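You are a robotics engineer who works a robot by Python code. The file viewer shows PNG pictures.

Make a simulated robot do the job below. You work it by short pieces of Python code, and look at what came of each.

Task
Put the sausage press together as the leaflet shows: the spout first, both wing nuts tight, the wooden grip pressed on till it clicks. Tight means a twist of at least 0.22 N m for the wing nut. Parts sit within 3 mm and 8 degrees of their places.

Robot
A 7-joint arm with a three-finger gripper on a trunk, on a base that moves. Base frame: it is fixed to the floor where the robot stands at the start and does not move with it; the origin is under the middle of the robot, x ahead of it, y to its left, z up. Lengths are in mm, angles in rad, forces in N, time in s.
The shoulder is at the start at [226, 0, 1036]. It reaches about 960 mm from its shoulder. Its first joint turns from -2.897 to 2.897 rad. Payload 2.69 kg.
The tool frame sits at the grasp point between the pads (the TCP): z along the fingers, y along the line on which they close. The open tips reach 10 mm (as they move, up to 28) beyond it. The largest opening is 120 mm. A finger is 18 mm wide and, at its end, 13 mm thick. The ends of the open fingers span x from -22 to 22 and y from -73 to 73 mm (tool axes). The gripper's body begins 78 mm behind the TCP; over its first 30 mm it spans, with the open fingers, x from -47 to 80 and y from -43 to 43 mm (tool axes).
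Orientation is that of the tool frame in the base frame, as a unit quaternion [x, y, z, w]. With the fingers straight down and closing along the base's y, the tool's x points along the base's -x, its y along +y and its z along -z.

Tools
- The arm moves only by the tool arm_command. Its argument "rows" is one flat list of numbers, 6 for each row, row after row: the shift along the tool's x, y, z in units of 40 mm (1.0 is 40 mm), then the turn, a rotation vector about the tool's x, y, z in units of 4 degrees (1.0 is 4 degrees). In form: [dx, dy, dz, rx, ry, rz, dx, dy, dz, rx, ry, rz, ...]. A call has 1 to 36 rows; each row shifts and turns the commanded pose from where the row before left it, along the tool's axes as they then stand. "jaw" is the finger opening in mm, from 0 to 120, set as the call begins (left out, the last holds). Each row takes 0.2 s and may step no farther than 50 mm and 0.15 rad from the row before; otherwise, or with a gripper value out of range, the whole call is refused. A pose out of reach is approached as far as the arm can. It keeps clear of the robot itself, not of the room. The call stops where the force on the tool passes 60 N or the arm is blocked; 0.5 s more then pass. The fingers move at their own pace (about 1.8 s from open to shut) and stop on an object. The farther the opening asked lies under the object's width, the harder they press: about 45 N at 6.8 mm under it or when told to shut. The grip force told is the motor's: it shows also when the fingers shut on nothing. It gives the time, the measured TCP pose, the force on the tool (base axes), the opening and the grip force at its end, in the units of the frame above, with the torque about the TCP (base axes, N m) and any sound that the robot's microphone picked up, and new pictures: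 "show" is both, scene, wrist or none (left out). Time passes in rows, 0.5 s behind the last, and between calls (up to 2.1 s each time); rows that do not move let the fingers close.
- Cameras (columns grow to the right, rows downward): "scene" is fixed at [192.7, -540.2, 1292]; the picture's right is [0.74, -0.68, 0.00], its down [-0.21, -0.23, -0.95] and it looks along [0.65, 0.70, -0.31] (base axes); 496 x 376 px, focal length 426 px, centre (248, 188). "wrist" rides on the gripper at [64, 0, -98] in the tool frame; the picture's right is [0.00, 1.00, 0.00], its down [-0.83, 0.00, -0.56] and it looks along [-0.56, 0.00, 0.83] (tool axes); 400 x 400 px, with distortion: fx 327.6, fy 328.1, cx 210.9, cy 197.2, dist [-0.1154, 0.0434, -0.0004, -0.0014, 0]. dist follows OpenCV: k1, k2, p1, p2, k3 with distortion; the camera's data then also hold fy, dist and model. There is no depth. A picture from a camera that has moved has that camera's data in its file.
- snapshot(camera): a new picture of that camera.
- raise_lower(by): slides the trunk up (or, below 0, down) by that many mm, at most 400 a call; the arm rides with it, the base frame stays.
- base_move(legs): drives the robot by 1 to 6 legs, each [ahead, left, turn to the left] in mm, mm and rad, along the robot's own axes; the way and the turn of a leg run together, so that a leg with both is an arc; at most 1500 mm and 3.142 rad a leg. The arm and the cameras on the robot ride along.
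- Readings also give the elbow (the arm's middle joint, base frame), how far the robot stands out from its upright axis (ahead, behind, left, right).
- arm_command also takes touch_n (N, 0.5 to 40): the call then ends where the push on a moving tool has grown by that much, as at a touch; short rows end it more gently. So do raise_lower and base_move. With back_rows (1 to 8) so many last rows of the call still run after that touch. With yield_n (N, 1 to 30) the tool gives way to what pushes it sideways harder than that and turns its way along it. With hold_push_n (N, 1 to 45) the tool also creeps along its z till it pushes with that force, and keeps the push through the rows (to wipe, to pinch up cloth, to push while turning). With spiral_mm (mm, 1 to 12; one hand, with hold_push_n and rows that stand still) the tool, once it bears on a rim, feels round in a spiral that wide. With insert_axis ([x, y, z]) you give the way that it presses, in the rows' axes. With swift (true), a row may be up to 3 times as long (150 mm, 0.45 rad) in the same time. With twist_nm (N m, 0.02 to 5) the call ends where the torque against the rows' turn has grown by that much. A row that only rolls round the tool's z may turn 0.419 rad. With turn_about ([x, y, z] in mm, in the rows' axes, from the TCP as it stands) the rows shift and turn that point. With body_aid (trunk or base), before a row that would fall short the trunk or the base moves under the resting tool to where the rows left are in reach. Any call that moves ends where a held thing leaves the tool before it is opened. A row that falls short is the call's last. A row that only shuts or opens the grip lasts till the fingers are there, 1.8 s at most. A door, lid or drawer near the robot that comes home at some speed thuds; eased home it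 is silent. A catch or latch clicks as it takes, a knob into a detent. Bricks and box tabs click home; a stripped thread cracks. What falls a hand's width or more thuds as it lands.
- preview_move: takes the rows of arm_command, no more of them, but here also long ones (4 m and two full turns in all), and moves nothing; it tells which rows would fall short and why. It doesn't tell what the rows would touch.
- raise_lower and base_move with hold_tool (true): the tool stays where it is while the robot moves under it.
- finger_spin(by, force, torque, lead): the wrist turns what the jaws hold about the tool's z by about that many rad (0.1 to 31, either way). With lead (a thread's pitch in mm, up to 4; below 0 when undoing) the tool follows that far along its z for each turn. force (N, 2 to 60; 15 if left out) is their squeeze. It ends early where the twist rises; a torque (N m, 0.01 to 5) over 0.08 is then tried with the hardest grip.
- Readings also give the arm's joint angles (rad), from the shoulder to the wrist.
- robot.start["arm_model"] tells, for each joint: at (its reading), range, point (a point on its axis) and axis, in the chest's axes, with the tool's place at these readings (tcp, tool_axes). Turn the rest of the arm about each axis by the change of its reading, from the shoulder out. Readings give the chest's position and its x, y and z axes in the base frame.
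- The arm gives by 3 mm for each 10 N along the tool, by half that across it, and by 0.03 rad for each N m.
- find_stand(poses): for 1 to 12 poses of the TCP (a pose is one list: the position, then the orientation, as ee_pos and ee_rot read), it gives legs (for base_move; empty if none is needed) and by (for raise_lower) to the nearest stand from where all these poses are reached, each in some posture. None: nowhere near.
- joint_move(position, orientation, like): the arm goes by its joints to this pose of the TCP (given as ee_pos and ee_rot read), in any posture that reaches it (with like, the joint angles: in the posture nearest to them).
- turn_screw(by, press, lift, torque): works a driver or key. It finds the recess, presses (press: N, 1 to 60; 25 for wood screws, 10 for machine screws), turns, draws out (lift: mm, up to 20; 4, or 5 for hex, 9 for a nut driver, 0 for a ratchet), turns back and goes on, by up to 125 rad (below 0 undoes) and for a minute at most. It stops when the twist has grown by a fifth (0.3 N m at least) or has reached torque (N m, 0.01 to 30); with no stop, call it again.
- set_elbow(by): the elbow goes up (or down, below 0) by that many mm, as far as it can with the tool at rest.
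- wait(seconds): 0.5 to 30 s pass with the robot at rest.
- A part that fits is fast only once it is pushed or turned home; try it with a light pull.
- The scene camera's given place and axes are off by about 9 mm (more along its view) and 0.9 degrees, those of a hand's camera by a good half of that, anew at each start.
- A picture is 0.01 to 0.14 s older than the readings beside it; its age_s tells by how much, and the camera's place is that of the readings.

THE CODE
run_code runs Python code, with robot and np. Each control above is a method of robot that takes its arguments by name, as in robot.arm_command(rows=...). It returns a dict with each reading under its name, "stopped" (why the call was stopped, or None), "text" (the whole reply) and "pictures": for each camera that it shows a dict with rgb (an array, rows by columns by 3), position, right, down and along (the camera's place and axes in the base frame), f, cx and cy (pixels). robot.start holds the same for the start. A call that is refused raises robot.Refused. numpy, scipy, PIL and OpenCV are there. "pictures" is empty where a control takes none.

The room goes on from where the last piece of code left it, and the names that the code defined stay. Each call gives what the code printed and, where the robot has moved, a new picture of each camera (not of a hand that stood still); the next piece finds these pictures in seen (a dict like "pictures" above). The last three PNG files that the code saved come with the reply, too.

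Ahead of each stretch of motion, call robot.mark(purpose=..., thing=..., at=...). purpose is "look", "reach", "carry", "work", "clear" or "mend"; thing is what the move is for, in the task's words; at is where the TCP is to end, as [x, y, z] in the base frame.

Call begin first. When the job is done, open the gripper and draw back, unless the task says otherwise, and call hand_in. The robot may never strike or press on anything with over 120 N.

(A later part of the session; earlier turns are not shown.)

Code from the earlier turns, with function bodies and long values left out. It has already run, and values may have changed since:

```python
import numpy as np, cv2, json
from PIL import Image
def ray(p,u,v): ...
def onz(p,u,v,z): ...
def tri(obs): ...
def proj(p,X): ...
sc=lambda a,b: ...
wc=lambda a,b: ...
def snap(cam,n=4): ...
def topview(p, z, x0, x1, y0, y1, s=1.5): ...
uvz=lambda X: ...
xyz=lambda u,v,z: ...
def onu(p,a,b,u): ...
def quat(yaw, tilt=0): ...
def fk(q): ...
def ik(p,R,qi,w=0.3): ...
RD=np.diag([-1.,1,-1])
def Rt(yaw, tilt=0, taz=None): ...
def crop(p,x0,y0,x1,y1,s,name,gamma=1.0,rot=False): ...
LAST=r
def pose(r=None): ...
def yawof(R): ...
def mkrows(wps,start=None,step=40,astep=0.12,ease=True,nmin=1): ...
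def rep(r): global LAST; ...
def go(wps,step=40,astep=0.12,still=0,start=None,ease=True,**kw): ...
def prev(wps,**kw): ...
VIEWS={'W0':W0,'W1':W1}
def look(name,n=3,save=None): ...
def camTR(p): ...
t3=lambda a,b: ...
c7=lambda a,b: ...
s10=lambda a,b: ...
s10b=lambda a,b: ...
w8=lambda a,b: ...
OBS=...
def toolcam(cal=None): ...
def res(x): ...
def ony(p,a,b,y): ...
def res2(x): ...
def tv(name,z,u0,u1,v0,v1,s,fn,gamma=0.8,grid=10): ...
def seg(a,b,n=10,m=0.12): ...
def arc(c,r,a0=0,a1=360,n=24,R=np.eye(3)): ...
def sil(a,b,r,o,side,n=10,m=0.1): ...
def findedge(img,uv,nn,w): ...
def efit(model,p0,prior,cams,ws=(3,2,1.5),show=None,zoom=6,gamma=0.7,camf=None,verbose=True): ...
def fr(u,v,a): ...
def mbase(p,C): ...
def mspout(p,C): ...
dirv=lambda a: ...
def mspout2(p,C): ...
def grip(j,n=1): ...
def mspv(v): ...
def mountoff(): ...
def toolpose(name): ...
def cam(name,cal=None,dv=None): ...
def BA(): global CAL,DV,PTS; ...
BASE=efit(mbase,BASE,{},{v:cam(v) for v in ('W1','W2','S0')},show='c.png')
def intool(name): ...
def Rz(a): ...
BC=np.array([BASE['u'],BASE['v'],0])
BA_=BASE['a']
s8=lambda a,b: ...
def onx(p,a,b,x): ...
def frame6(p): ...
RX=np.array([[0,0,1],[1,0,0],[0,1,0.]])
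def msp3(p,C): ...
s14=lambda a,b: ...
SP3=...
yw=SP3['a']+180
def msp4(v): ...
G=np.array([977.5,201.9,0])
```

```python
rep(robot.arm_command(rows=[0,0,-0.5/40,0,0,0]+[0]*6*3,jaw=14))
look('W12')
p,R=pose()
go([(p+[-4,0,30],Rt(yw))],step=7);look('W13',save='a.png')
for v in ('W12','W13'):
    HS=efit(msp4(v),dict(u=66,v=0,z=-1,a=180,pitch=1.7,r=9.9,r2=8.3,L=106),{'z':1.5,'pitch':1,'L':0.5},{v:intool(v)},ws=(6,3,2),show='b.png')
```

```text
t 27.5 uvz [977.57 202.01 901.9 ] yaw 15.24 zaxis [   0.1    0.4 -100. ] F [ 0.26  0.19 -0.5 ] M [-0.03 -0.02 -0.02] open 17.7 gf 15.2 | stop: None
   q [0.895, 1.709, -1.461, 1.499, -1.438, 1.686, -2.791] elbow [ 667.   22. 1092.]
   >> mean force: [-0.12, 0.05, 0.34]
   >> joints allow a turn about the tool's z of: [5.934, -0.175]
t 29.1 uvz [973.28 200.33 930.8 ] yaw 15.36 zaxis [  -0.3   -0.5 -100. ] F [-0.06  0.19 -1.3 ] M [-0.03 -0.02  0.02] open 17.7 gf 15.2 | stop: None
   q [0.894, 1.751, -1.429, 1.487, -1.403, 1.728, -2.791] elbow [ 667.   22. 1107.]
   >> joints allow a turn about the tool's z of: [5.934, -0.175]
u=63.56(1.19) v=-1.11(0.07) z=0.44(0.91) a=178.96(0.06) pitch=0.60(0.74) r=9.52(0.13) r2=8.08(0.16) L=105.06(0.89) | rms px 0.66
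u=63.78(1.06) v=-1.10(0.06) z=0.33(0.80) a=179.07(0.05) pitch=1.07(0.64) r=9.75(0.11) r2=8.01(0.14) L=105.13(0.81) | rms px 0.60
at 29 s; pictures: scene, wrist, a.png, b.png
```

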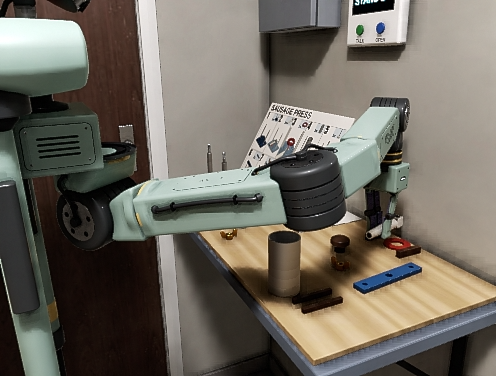

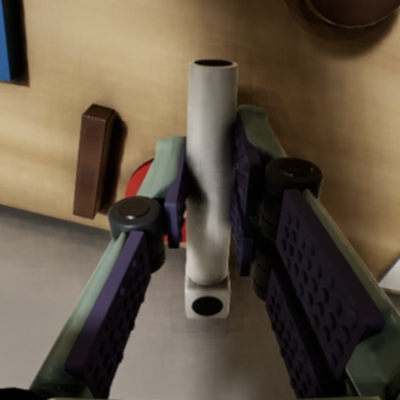

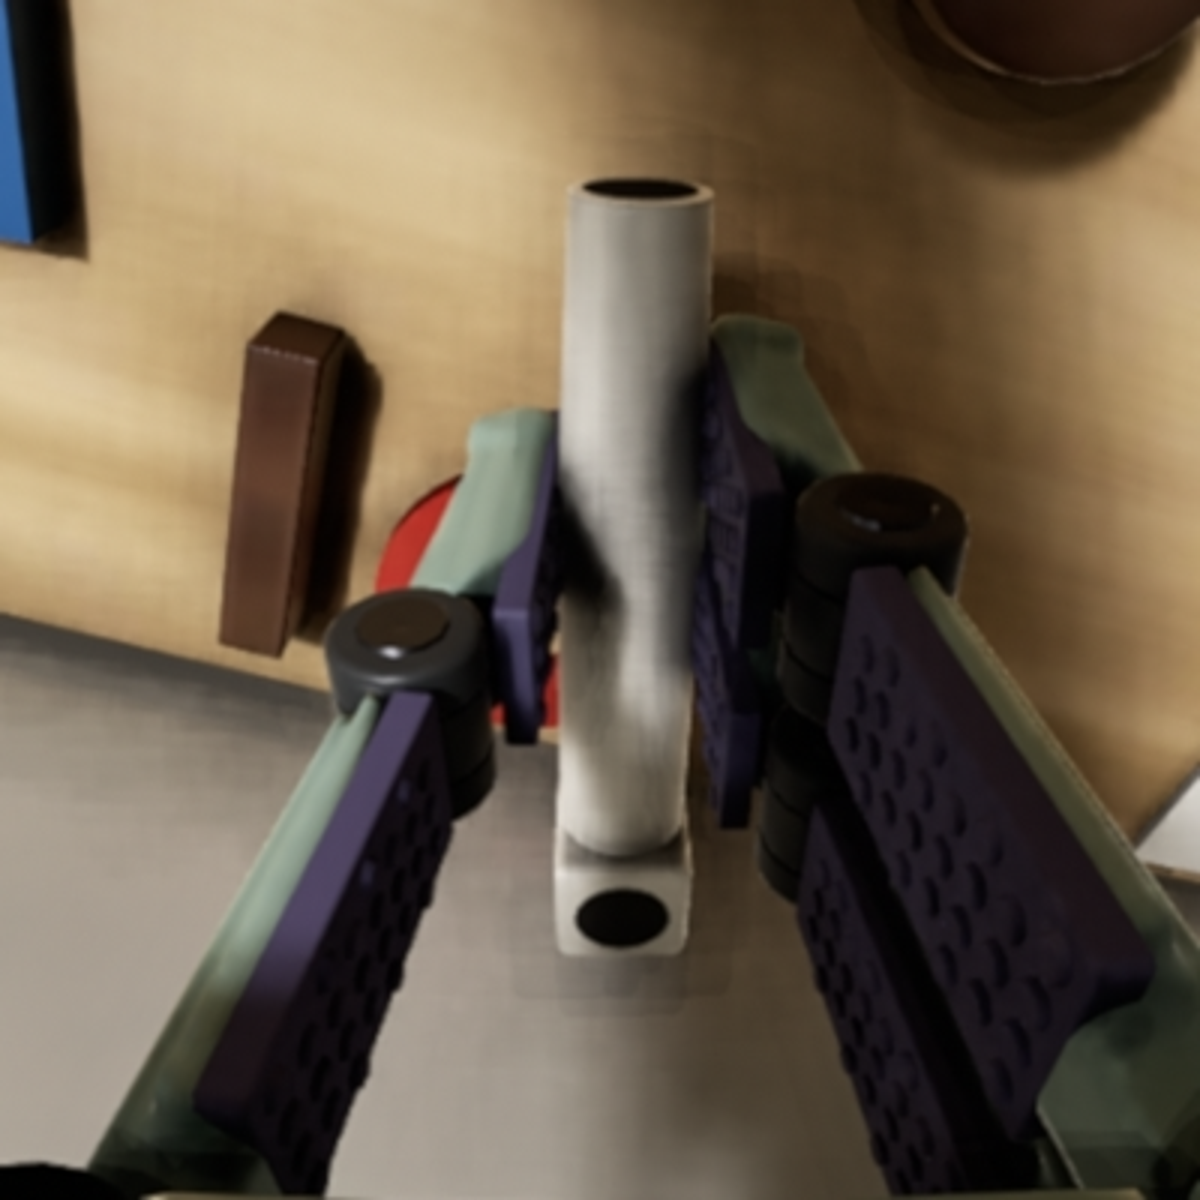

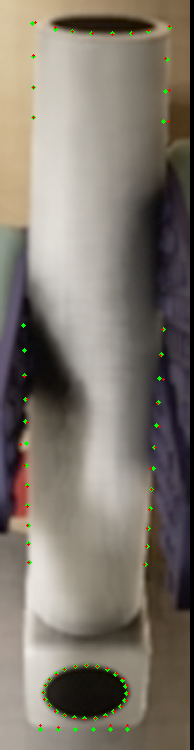

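```python
HS.update(u=64.5,z=-0.5)
yaw=BA_-HS['a'];PS=BC+2.5*dirv(BA_)-Rz(yaw)@[HS['u'],HS['v'],0];print(PS,yaw)
w=[((950,205,985),Rt(3)),((880,260,1070),Rt(-55)),((835,400,1100),Rt(-125)),((824,550,1100),Rt(-172)),(PS+[0,0,1090],Rt(yaw)),(PS+[0,0,1040],Rt(yaw))]
print(len(mkrows(w,step=35,astep=0.125))//6);prev(w,step=35,astep=0.125)
robot.mark(purpose='carry',thing='spout',at=list(xyz(PS[0],PS[1],911)))
go(w,step=35,astep=0.125);look('W14',save='a.png')
```

```text
[823.19 599.98   0.  ] -182.0018838141423
31
every row is in reach
t 35.8 uvz [ 822.77  601.79 1042.3 ] yaw 177.95 zaxis [   0.1    0.8 -100. ] F [-0.48 -0.15  0.4 ] M [0.01 0.   0.01] open 17.7 gf 15.4 | stop: None
   q [0.178, 2.032, -1.405, 1.518, -1.112, 1.733, 1.454] elbow [ 737.  253. 1202.]
   >> joints allow a turn about the tool's z of: [1.571, -4.538]
at 36 s; pictures: scene, wrist, a.png
```

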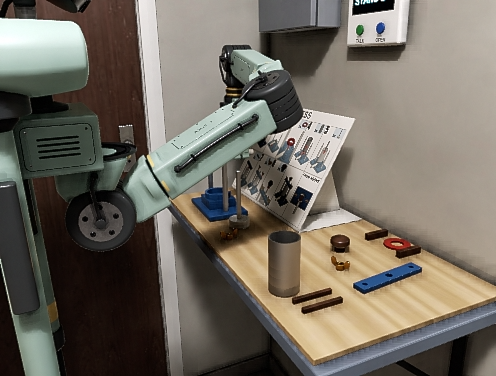

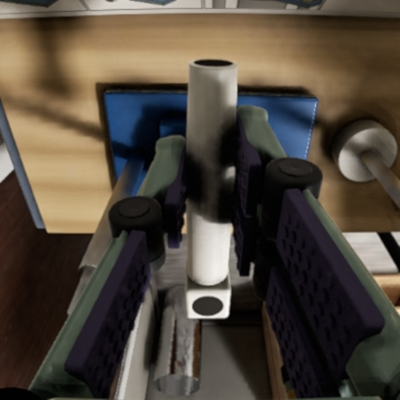

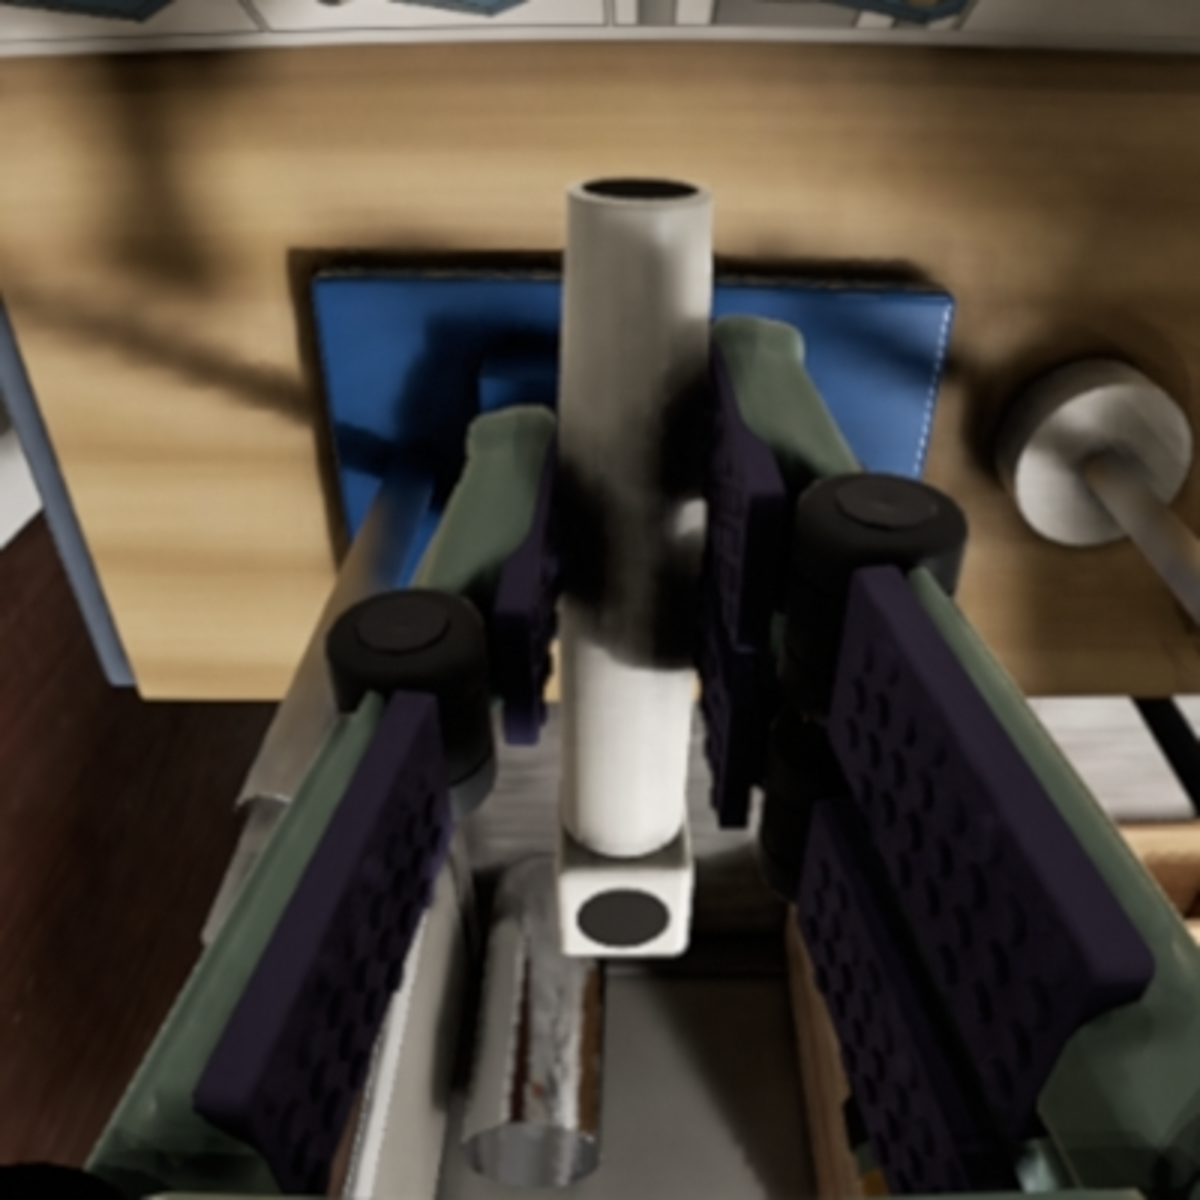

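```python
OBS['plFR']['W14']=t3(953,297);OBS['plFL']={'W14':t3(313,280),'W1':c7(1170,738)};OBS['tabNL']['W14']=t3(141,699)
OBS['barH3']['W9']=t3(97,223);OBS['barC3']['W9']=t3(55,295);OBS['barH1']['W8']=t3(524,279);OBS['barH2']['W8']=t3(756,70);OBS['barC1']['W8']=t3(428,280);OBS['barC2']['W8']=t3(517,371)
OBS['ring'].pop('W9')
BA();print()
def mbase2(p,C):
    F,R=fr(p['u'],p['v'],p['a']);E=mbase(p,C);pl,pw,zp=p['pl'],p['pw'],p['zp']
    E+=[('W14',seg(F(pl,22,zp),F(pl,pw,zp),8)),('W14',seg(F(pl,-26,zp),F(pl,-pw,zp),8)),('W14',seg(F(pl,pw,zp),F(5,pw,zp),8)),('W14',seg(F(pl,-pw,zp),F(5,-pw,zp),8)),('W14',sil(F(0,p['d'],900),F(0,p['d'],950),p['rp'],C['W14']['position'],-1,6))]
    return E
BASE=efit(mbase2,BASE,{},{v:cam(v) for v in ('W1','W2','S0','W14')},show='c.png')
HS2=efit(msp4('W14'),dict(u=64.5,v=-1,z=-0.5,a=179,pitch=1.5,r=9.9,r2=8.3,L=106),{'z':1.5,'pitch':1,'L':0.5},{'W14':intool('W14')},ws=(4,3,2))
print(cam('W14')['tool'][0],yawof(cam('W14')['tool'][1]))
```

```text
cost 25.75225890418305 {'w': array([-1.03,  0.06,  1.67, -6.34,  9.83, -2.76]), 's': array([-2.27,  0.28,  5.65,  4.05,  6.19, 27.53])} [0.43 0.87 1.24 2.38 2.19 1.93] [23.54  8.6 ]
{'W0': array([-0.54,  0.14,  1.16,  6.83,  0.14, -1.33]), 'W1': array([ 0.04,  0.01,  0.03,  0.07,  0.3 , -0.13]), 'W14': array([-0.08,  0.14, -0.14, -0.64, -0.74,  0.42]), 'W2': array([ 0.  , -0.14, -0.07, -0.79, -0.76,  0.29]), 'W3': array([ 0.21, -0.04,  0.23, -0.58, -1.15, -0.39]), 'W4': array([-0.09, -0.09, -0.06, -0.31,  0.16,  0.67]), 'W5': array([ 0.19,  0.15,  0.04,  0.32, -0.28, -0.28]), 'W7': array([-0.08,  0.02,  0.02, -0.03,  0.16, -0.1 ]), 'W8': array([ 0.07, -0.  , -0.12,  0.07, -0.3 ,  0.1 ]), 'W9': array([-0.2 , -0.09, -0.02, -0.19,  0.6 , -0.52])}
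plNR [697.98 521.94 884.46]; plNL [706.32 690.73 884.57]; plFR [805.55 517.35 884.42]; slotR [743.98 593.31 912.55]; slotL [745.14 614.91 911.85]; pedNR [715.46 568.59 913.34]; pedNL [720.72 643.98 909.97]; studR [ 751.77  541.59 1046.5 ]; studL [ 759.15  664.44 1046.48]; tabNL [661.66 785.8  870.03]; nut1 [702.06 405.31 882.14]; plunger [ 758.06  467.59 1013.6 ]; ring [1019.85  194.38  873.81]; barH1 [832.95  82.26 880.05]; barH2 [895.3   86.89 880.09]; barH3 [956.71  91.62 880.05]; barC1 [816.18  94.73 879.4 ]; barC2 [818.36  67.45 879.29]; barC3 [973.61  78.95 880.25]; barC4 [970.63 107.16 878.62]; nut2 [840.78 164.56 882.06]; spoutH [907.29  38.34 894.06]; tabNR [643.27 -33.59 869.66]; plFL [814.14 686.25 883.27]; 
u=756.21(0.05) v=603.68(0.04) a=-2.89(0.05) pl=56.03(0.06) pw=85.49(0.10) zp=881.48(0.16) zc=924.99(0.15) ri=29.47(0.06) ro=36.58(0.07) b=11.02(0.16) s=10.94(0.09) zs=910.43(0.28) d=62.11(0.08) rp=6.90(0.06) | rms px 0.40
u=62.27(1.05) v=-0.87(0.05) z=1.29(0.81) a=179.26(0.05) pitch=-0.71(0.66) r=9.35(0.11) r2=7.87(0.14) L=104.35(0.78) | rms px 0.58
[ 822.75  601.4  1041.91] 178.02023950702724
at 36 s; pictures: none, as the robot has not moved
```

```python
BC=np.array([BASE['u'],BASE['v'],0]);BA_=BASE['a'];HS.update(u=65,v=-0.95,a=179.2,z=-1.5)
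yaw=BA_-HS['a'];PS=BC+3*dirv(BA_)-Rz(yaw)@[HS['u'],HS['v'],0];print(PS,yaw)
go([(PS+[0,0,955],Rt(yaw))],step=22);look('W15',save='a.png')
```

```text
[824.13 600.21   0.  ] -182.08804005661145
t 37.1 uvz [825.11 599.39 954.3 ] yaw 177.95 zaxis [  -0.2    0.2 -100. ] F [-0.41  0.29  0.4 ] M [0.01 0.01 0.02] open 17.7 gf 15.0 | stop: None
   q [0.201, 1.922, -1.494, 1.644, -1.215, 1.616, 1.499] elbow [ 755.  243. 1164.]
   >> joints allow a turn about the tool's z of: [1.571, -4.538]
at 37 s; pictures: scene, wrist, a.png
```

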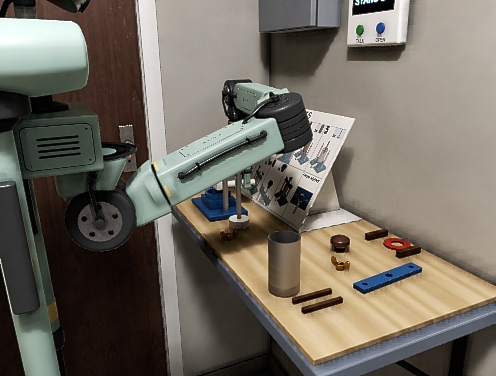

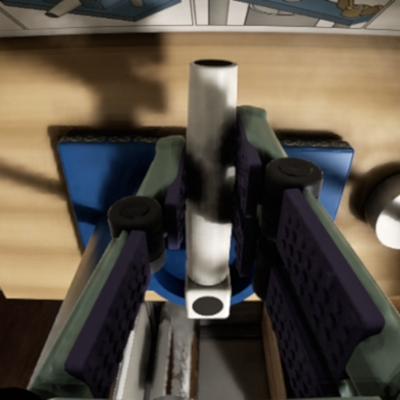

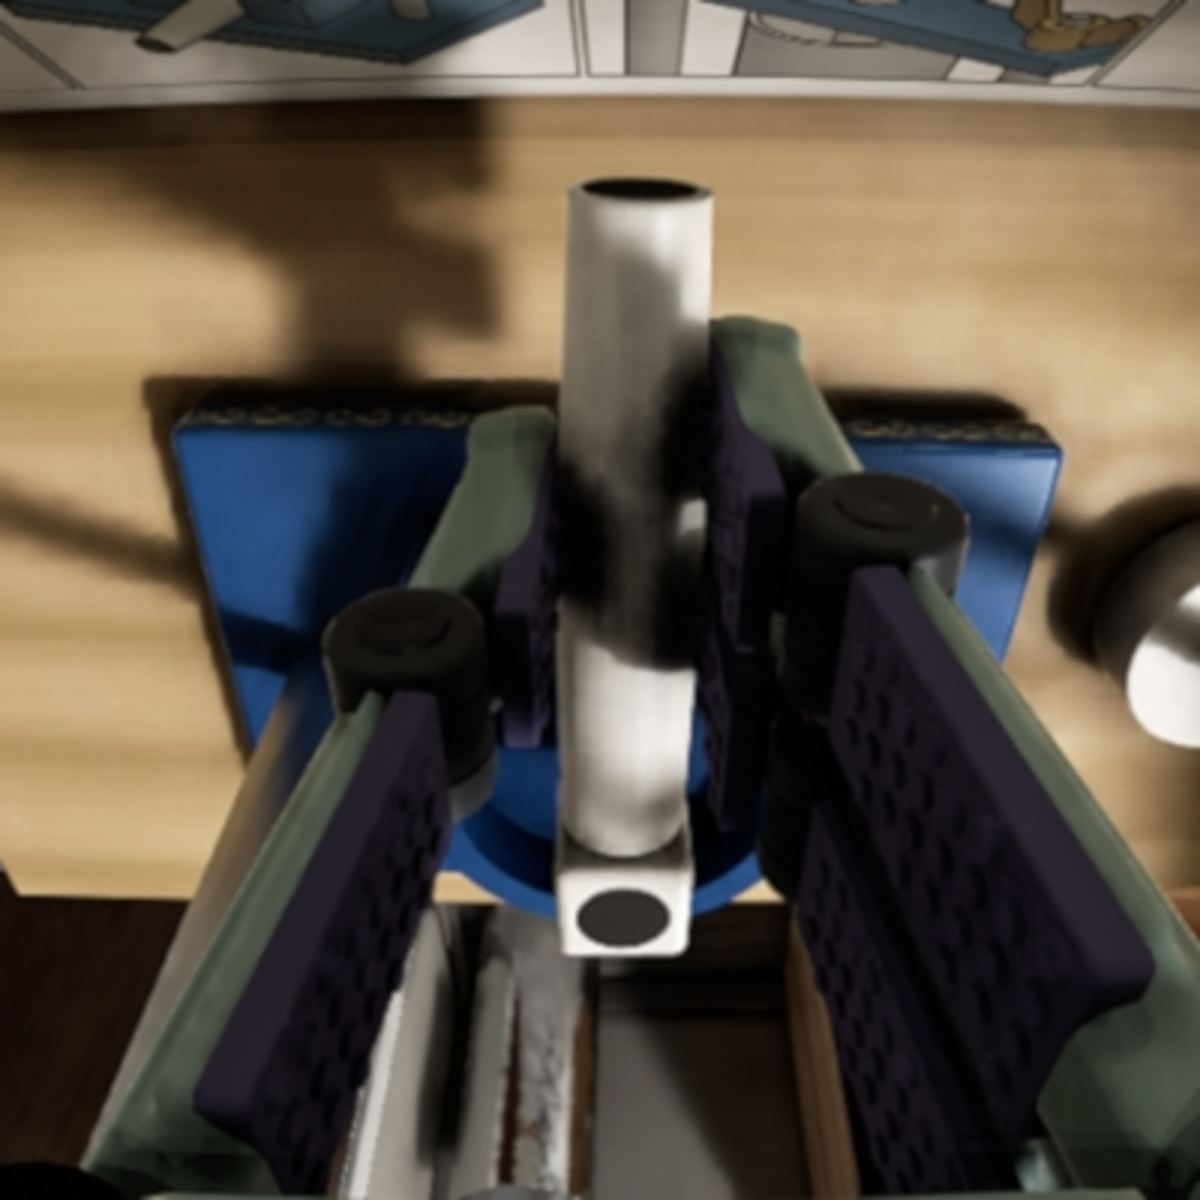

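```python
def mb15(v):
    def m(p,C):
        F,R=fr(p['u'],p['v'],p['a']);B=BASE;pl,pw,zp=B['pl'],B['pw'],B['zp']+p['dz'];zc=B['zc']+p['dz']
        return [(v,seg(F(pl,32,zp),F(pl,pw,zp),8)),(v,seg(F(pl,-52,zp),F(pl,-pw,zp),8)),(v,seg(F(pl,pw,zp),F(-5,pw,zp),8)),(v,seg(F(pl,-pw,zp),F(15,-pw,zp),8)),
          (v,arc(F(0,0,zc),B['ro'],135,158,6,R)),(v,arc(F(0,0,zc),B['ro'],210,230,6,R)),(v,arc(F(0,0,zc),B['ri'],112,150,6,R)),(v,arc(F(0,0,zc),B['ri'],215,245,6,R))]
    return m
o=efit(mb15('W15'),dict(u=BASE['u'],v=BASE['v'],a=BASE['a'],dz=0),{'dz':0.7},{'W15':cam('W15')},show='b.png',gamma=0.55)
pp,R=cam('W15')['tool'];head=pp+R@RD@[HS['u'],HS['v'],HS['z']-12]
print(pp,yawof(R),R[:,2],'head',head,'rel to slot',Rz(o['a']).T@(head-[o['u'],o['v'],0]),'angle',yawof(R)+HS['a']-360-o['a'])
```

```text
u=757.01(0.13) v=604.10(0.07) a=-2.98(0.09) dz=0.35(0.12) | rms px 0.62
[825.   599.2  954.14] 177.96072533209144 [-0.  0. -1.] head [760.06 602.49 940.76] rel to slot [  3.12  -1.44 940.76] angle 0.13938028268105596
at 37 s; pictures: b.png
```

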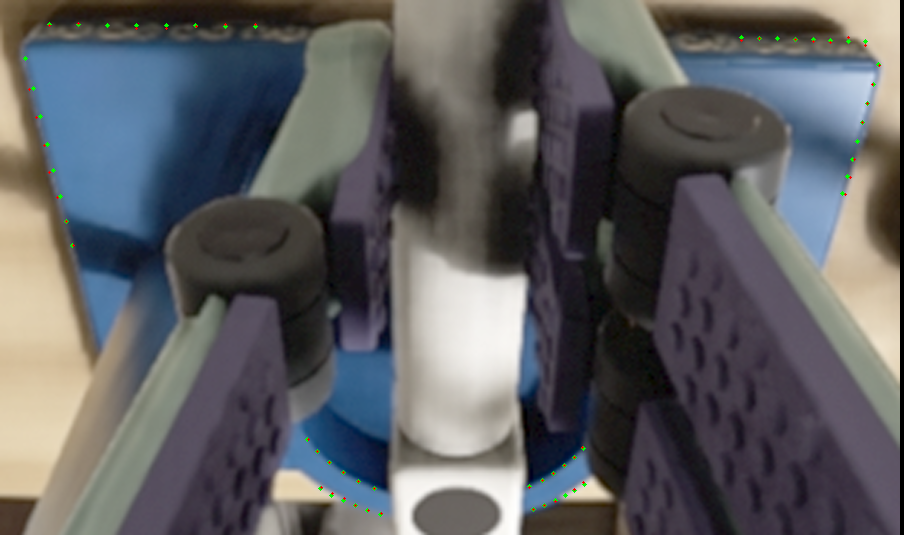

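```python
def rel(*ds,rot=None,**kw):
    # successive offsets (table axes) from the present pose
    p,R=pose();R2=R if rot is None else rot@R
    return go([(p+np.array(d,float),R2) for d in ds],**kw)
rel([0.05,1.35,-8],[0.05,1.35,-47],step=4,ease=False,touch_n=3)
look('W16',save='a.png')
```

```text
t 40.0 uvz [825.09 600.43 915.6 ] yaw 177.95 zaxis [  -0.2    0.2 -100. ] F [0.51 0.06 0.4 ] M [0.   0.02 0.  ] open 17.7 gf 15.1 | stop: stopped in row 12: the force on the tool changed by as much as was asked; the commanded pose now lies on the row's line, as far along as the tool got
   q [0.199, 1.876, -1.548, 1.681, -1.264, 1.559, 1.515] elbow [ 758.  242. 1144.]
   >> joints allow a turn about the tool's z of: [1.571, -4.538]
   >> stopped in row 12: the force on the tool changed by as much as was asked; the commanded pose now lies on the row's line, as far along as the tool got
at 40 s; pictures: scene, wrist, a.png
```

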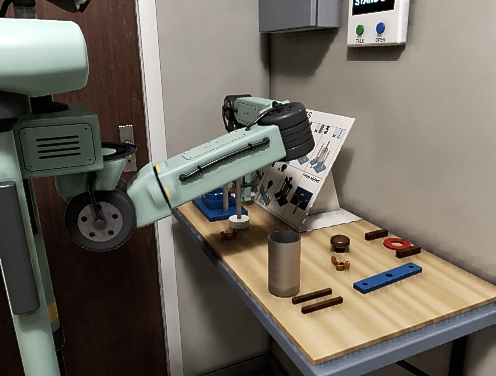

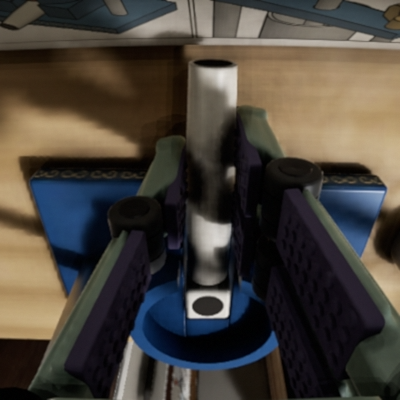

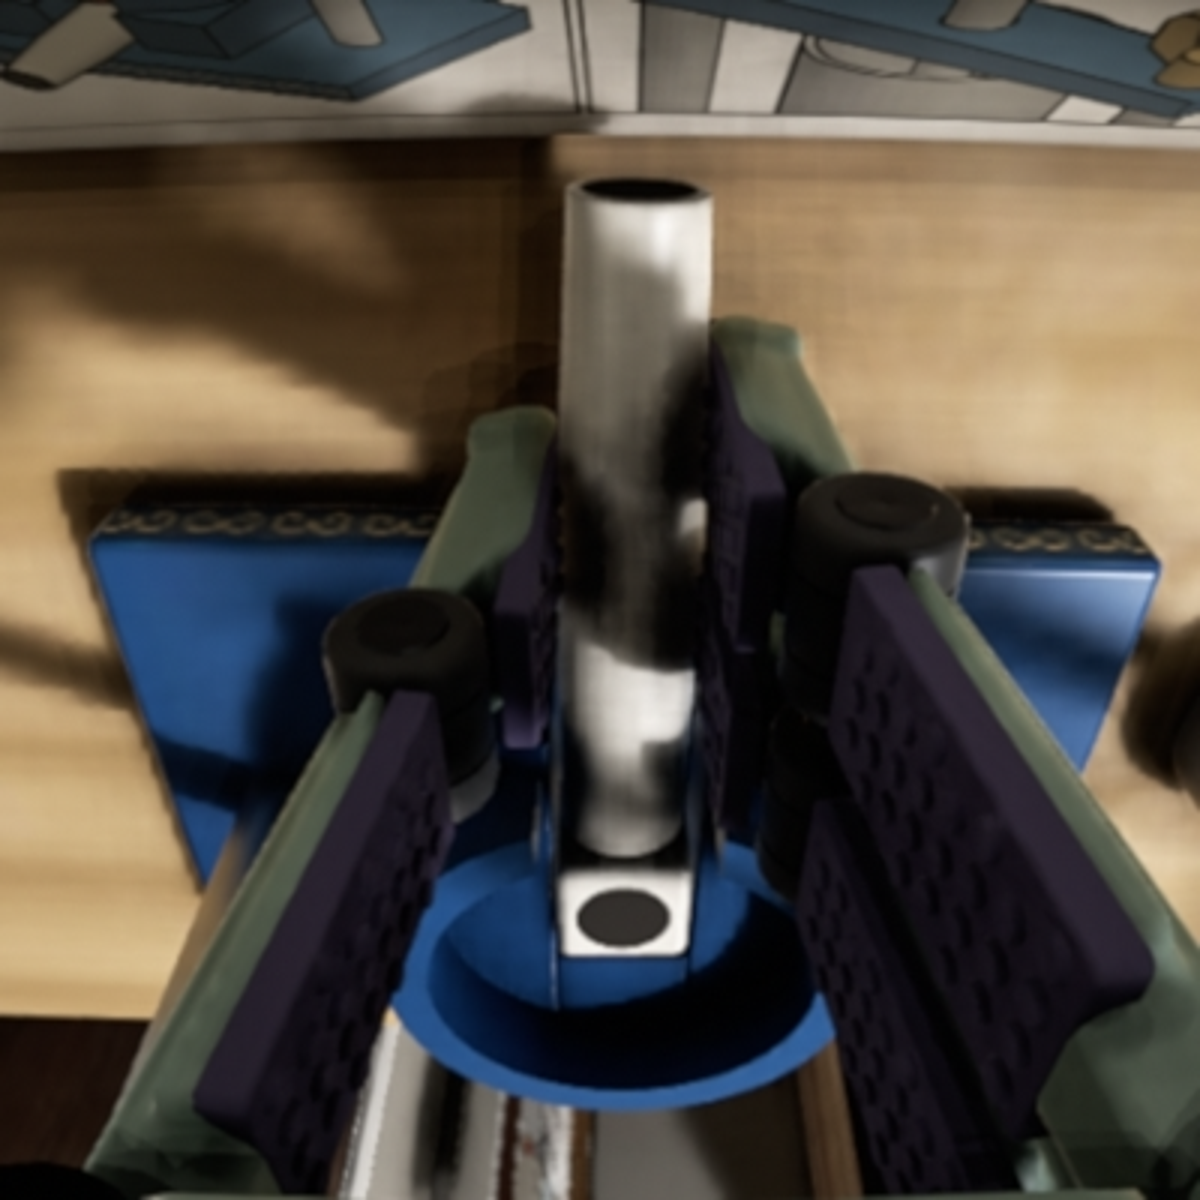

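```python
robot.mark(purpose='work',thing='spout',at=list(xyz(822,600.6,915.6)))
d=-5*dirv(BA_)
rel(d+[0,0,0.3],step=0.8,ease=False,touch_n=3)
look('W17');crop(VIEWS['W16'],150,260,270,350,9,'a.png',0.55);crop(VIEWS['W17'],150,260,270,350,9,'b.png',0.55)
```

```text
t 41.7 uvz [822.11 600.22 916.3 ] yaw 177.95 zaxis [  -0.2    0.2 -100. ] F [ 1.2  -0.14 -0.7 ] M [-0.02 -0.05  0.  ] open 17.7 gf 15.5 | stop: None
   q [0.202, 1.878, -1.545, 1.695, -1.26, 1.555, 1.527] elbow [ 758.  245. 1144.]
   >> joints allow a turn about the tool's z of: [1.571, -4.538]
at 42 s; pictures: scene, wrist, a.png, b.png
```

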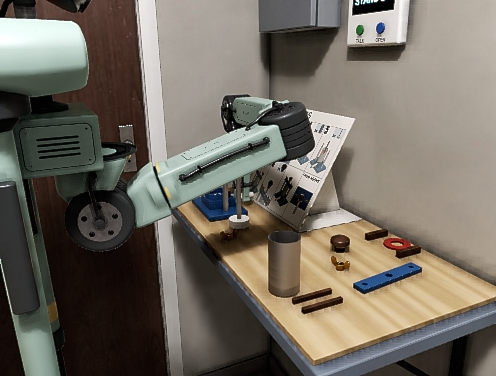

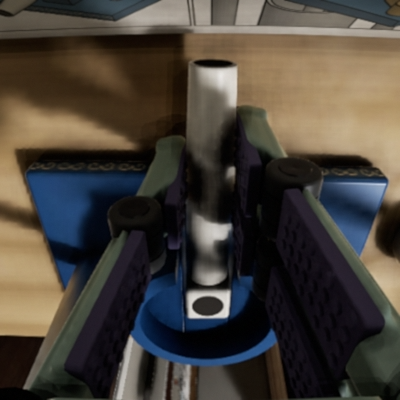

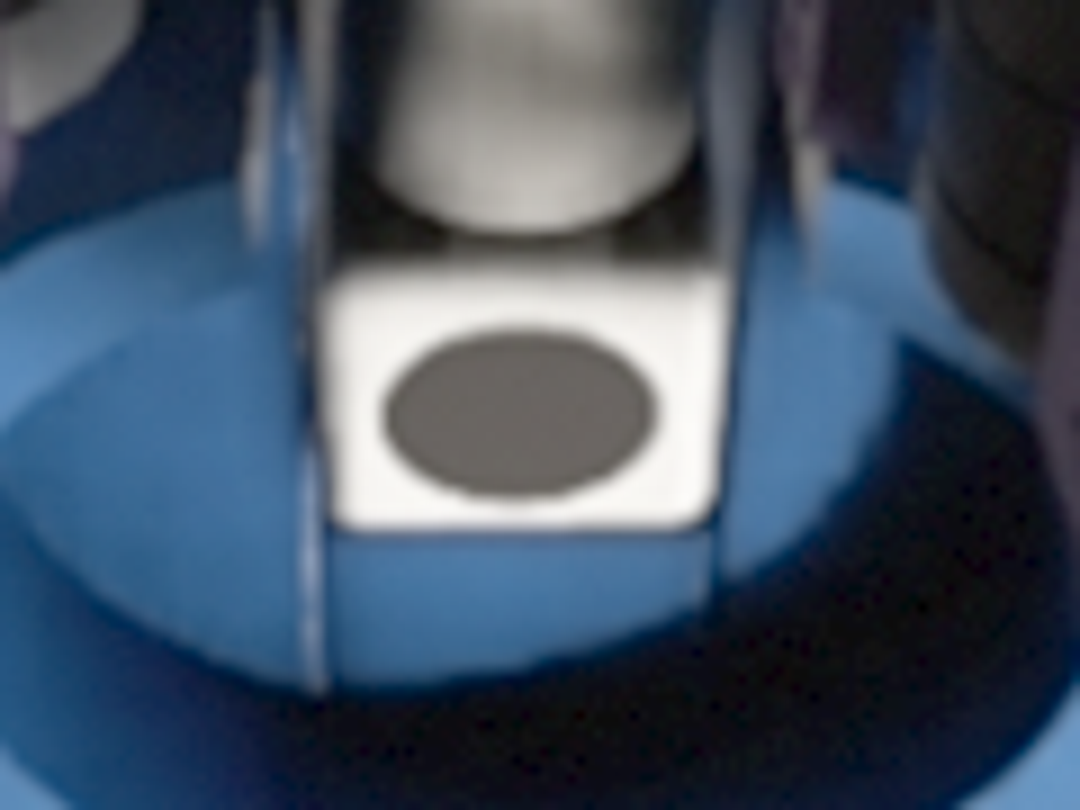

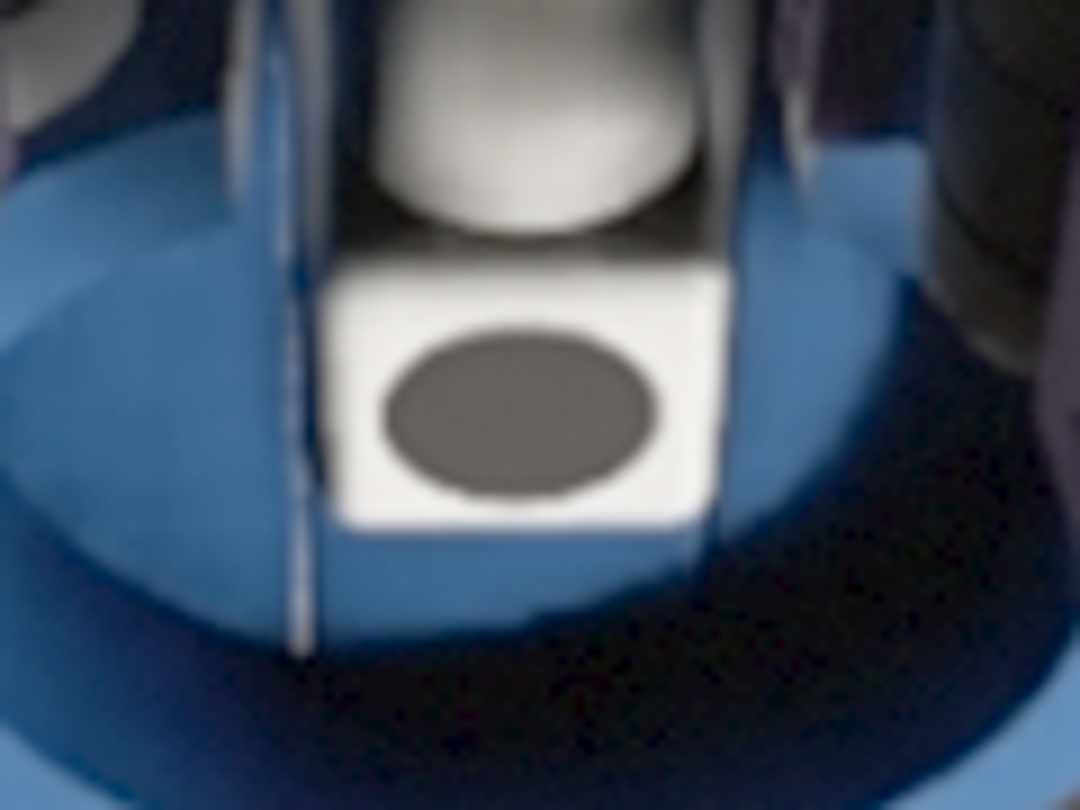

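```python
robot.mark(purpose='clear',thing='spout',at=list(xyz(822,600,1000)))
rep(robot.arm_command(rows=[0,0,0.8/40,0,0,0]+[0]*6*2,jaw=34))
rel([0,0,45],step=20);look('W18');crop(VIEWS['W18'],110,40,310,340,4,'a.png',0.6)
C0=cam('W0');CS=cam('S0')
def az(p,a,b):
    o,d=ray(p,a,b);return o[:2],d[:2]/np.linalg.norm(d[:2])
for wa in [(738,650),(760,785)]:
    for sa in [(808/3,200/3),(810/3,280/3),(808/3,1030/3)]:
        o1,d1=az(C0,*t3(*wa));o2,d2=az(CS,*sa);t=np.linalg.solve(np.stack([d1,-d2],1),o2-o1);print(o1+t[0]*d1,end=' ')
print()
print('table back edge',onz(cam('W9'),*t3(20,556),872),onz(cam('W9'),*t3(800,634),872),onz(cam('W3'),*t3(410,886),872),onz(CS,*sc(810,560),872))
```

```text
t 42.8 uvz [821.87 600.67 916.6 ] yaw 177.95 zaxis [   0.1   -0.6 -100. ] F [0.56 1.54 3.3 ] M [-0.03  0.01 -0.03] open 34.5 gf 0.2 | stop: None
   q [0.197, 1.881, -1.548, 1.693, -1.262, 1.56, 1.531] elbow [ 760.  245. 1145.]
   >> mean force: [1.94, 0.16, 3.02]
   >> joints allow a turn about the tool's z of: [1.571, -4.538]
t 44.0 uvz [820.57 600.46 960.4 ] yaw 177.95 zaxis [   0.1   -0.4 -100. ] F [-0.42 -0.34 -0.3 ] M [0.01 0.03 0.04] open 34.5 gf 0.0 | stop: None
   q [0.195, 1.936, -1.492, 1.648, -1.203, 1.62, 1.508] elbow [ 752.  247. 1167.]
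   >> joints allow a turn about the tool's z of: [1.571, -4.538]
[1085.41  904.44] [1087.9   905.81] [1068.52  895.11] [1085.72  905.  ] [1088.21  906.38] [1068.81  895.66] 
table back edge [1052.11   47.43  872.  ] [1058.33  267.78  872.  ] [1049.58  -42.56  872.  ] [1048.98  343.9   872.  ]
at 44 s; pictures: scene, wrist, a.png
```

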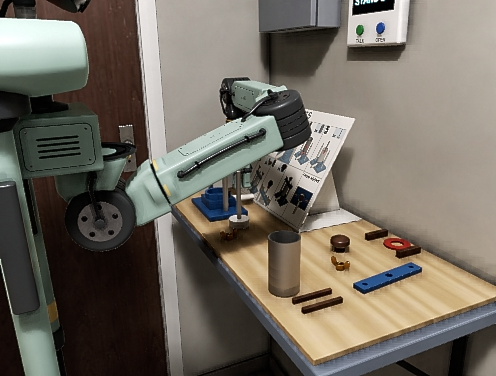

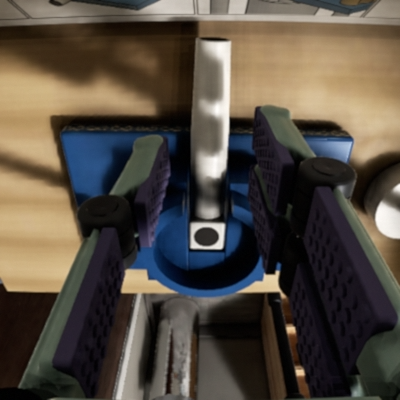

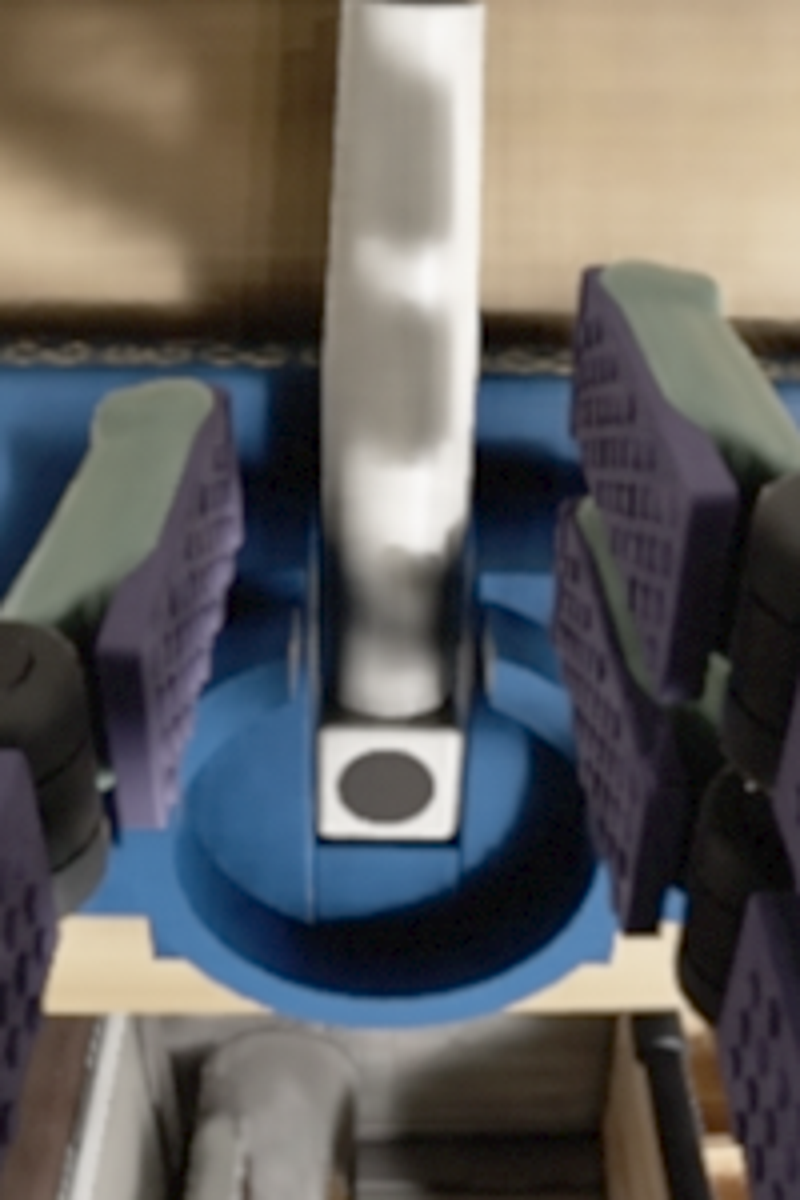

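```python
def mb18(p,C):
    v='W18';F,R=fr(p['u'],p['v'],p['a']);B=BASE;zs=p['zs'];zc=p['zc'];hx,hy,hz=p['hx'],p['hy'],zs+p['hz']
    return [(v,arc(F(0,0,zc),B['ro'],140,220,12,R)),(v,arc(F(0,0,zc),B['ri'],100,260,20,R)),(v,arc(F(0,0,zs),B['ri'],100,150,8,R)),(v,arc(F(0,0,zc),B['ro'],30,55,5,R)),
      (v,arc(F(hx,hy,hz),7.04,R=R)),(v,seg(F(hx-10.1,hy-10,hz),F(hx-10.1,hy+10,hz),6)),(v,seg(F(hx+10.1,hy-10,hz),F(hx+10.1,hy+10,hz),6)),
      (v,sil(F(hx+25,hy,hz-12.5),F(hx+50,hy,hz-12.5),9.9,C[v]['position'],1,6)),(v,sil(F(hx+25,hy,hz-12.5),F(hx+50,hy,hz-12.5),9.9,C[v]['position'],-1,6))]
o=efit(mb18,dict(u=756.5,v=603.8,a=-2.9,zs=911,zc=925.5,hx=0,hy=0,hz=0),{'a':0.3,'hz':0.7,'zs':2,'zc':2},{'W18':cam('W18')},show='b.png',gamma=0.55)
def mring(p,C):
    c=[p['u'],p['v'],p['z']]
    return [('W9',arc(c,p['ro'],-120,10,12)),('W9',arc(c,p['ri'],-170,-20,12)),('W3',arc(c,p['ro'],-150,10,12)),('W3',arc(c,p['ri'],-200,-20,12)),('W2',arc(c,p['ro'],-60,60,12)),('S0',arc(c,p['ro'],0,120,12)),('S0',arc(c,p['ri'],170,290,8)),('W11',arc(c,p['ro'],-30,10,6))]
RING=efit(mring,dict(u=1021,v=194.4,z=875,ro=28.5,ri=14),{},{v:cam(v) for v in ('W9','W3','W2','S0','W11')},show='c.png')
```

```text
u=756.63(0.48) v=603.81(0.08) a=-3.57(0.15) zs=911.74(0.43) zc=925.29(0.38) hx=2.19(0.73) hy=0.27(0.11) hz=0.99(0.78) | rms px 0.34
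u=1021.58(0.25) v=195.11(0.16) z=873.82(0.32) ro=30.12(0.15) ri=13.05(0.15) | rms px 0.64
at 44 s; pictures: b.png
```

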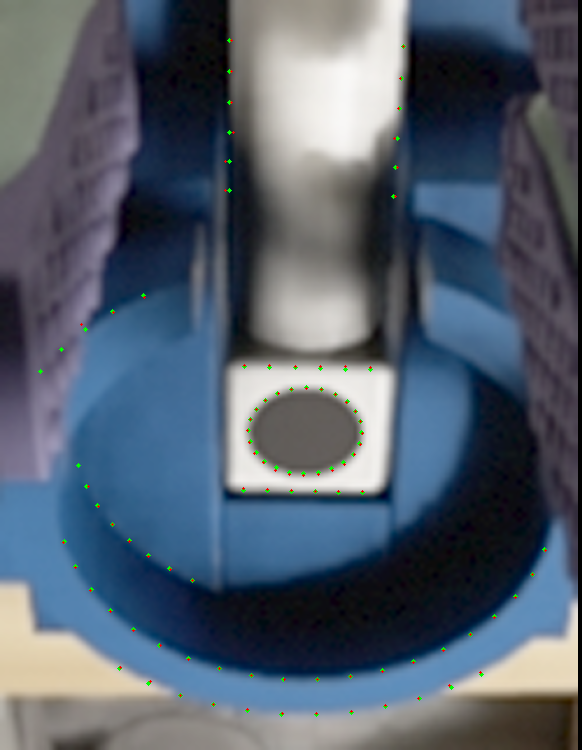

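```python
import inspect
_save=Image.Image.save
def _sv(self,fn,*a,**k):
    im=self
    if max(im.size)>1500:
        f=1500/max(im.size);im=im.resize((int(im.size[0]*f),int(im.size[1]*f)),Image.LANCZOS)
    return _save(im,fn,*a,**k)
Image.Image.save=_sv
GR=np.array([1021.5-19.5,194.8,0])
w=[((826,560,1010),Rt(-182)),((840,380,1030),Rt(-195)),((930,230,1000),Rt(-250)),(GR+[-5,0,960],Rt(-270)),(GR+[0,0,935],Rt(-270))]
prev(w)
robot.mark(purpose='reach',thing='red ring',at=list(xyz(GR[0],GR[1],900)))
go(w,jaw=26);look('W19',save='a.png')
```

```text
every row is in reach
t 48.2 uvz [1001.1   195.01  934.3 ] yaw 89.67 zaxis [  -0.2   -0.3 -100. ] F [-0.31  0.32  0.3 ] M [-0.02 -0.04 -0.02] open 26.6 gf 0.1 | stop: None
   q [0.836, 1.895, -1.618, 1.354, -1.244, 1.597, 2.086] elbow [ 672.   49. 1149.]
   >> joints allow a turn about the tool's z of: [1.047, -5.061]
at 48 s; pictures: scene, wrist, a.png
```

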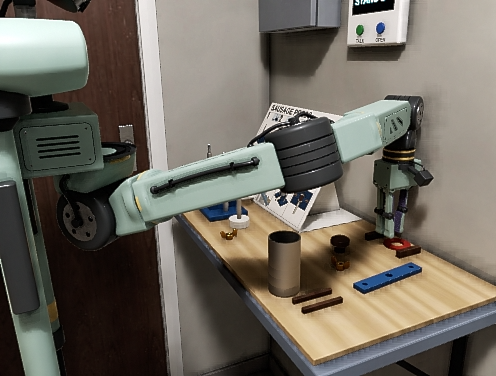

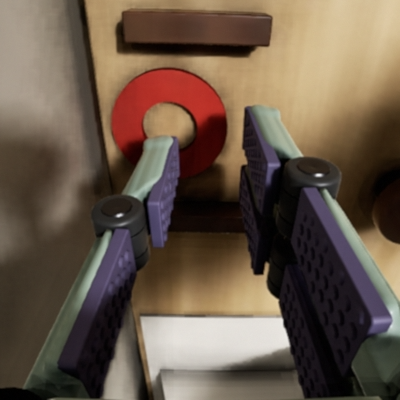

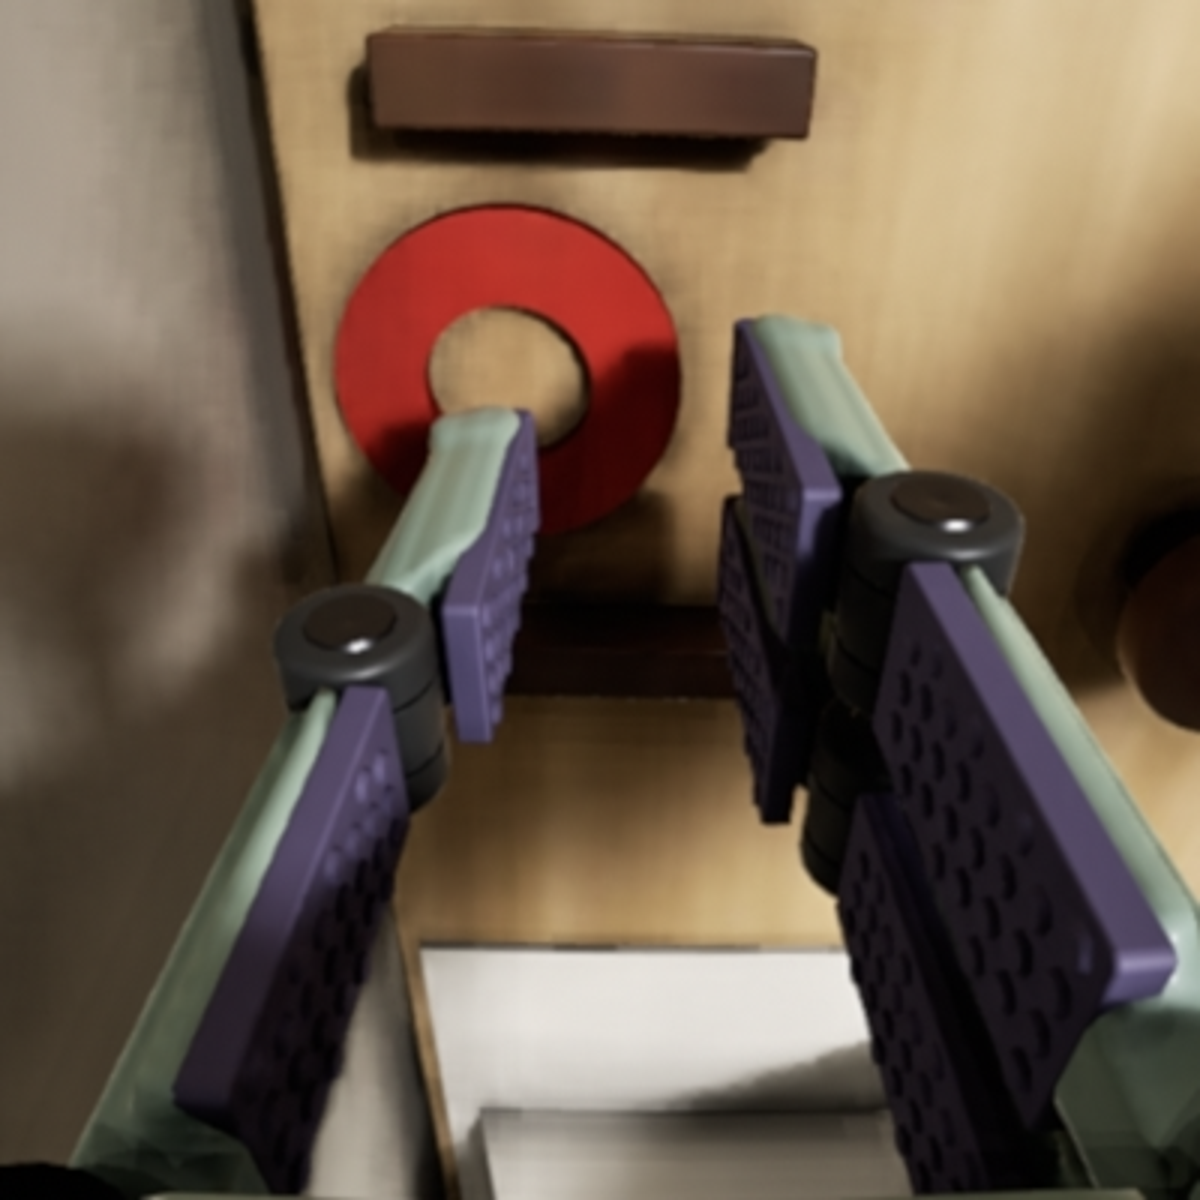

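```python
def mring2(p,C):
    c=[p['u'],p['v'],p['z']];v='W19'
    return [(v,arc(c,p['ro'],-25,25,10)),(v,arc(c,p['ro'],100,135,6)),(v,arc(c,p['ro'],195,215,4)),(v,arc(c,p['ri'],-150,-10,14)),(v,arc([c[0],c[1],c[2]-p['t']],p['ro'],-130,-50,10)),
     ('W9',arc(c,p['ro'],-80,0,12)),('W9',arc(c,p['ri'],-175,-110,8)),('W3',arc(c,p['ro'],-100,10,12)),('W11',arc(c,p['ro'],-30,10,6))]
RING=efit(mring2,dict(u=1021.5,v=194.8,z=875,ro=29,ri=13.5,t=3),{'t':1.5},{v:cam(v) for v in ('W19','W9','W3','W11')},show='c.png')
pp,R=cam('W19')['tool'];print(pp,R[:,2]*1000)
def mring3(p,C):
    c=[p['u'],p['v'],p['z']];v='W19'
    return [(v,arc(c,p['ro'],-25,25,10)),(v,arc(c,p['ro'],100,135,6)),(v,arc(c,p['ro'],195,215,4)),(v,arc(c,p['ri'],-150,-10,14))]
o=efit(mring3,dict(u=1021.5,v=194.8,z=876,ro=29,ri=13.5),{'z':0.05},{'W19':cam('W19')})
crop(VIEWS['W19'],100,60,240,190,9,'a.png',0.7)
```

```text
u=1020.73(0.08) v=195.10(0.08) z=875.68(0.19) ro=29.48(0.09) ri=13.28(0.09) t=1.86(0.58) | rms px 0.63
[1000.45  194.91  933.98] [   -1.7     -2.14 -1000.  ]
u=1021.03(0.06) v=194.95(0.11) z=876.00(0.05) ro=29.58(0.07) ri=12.76(0.11) | rms px 0.69
at 48 s; pictures: c.png, a.png
```

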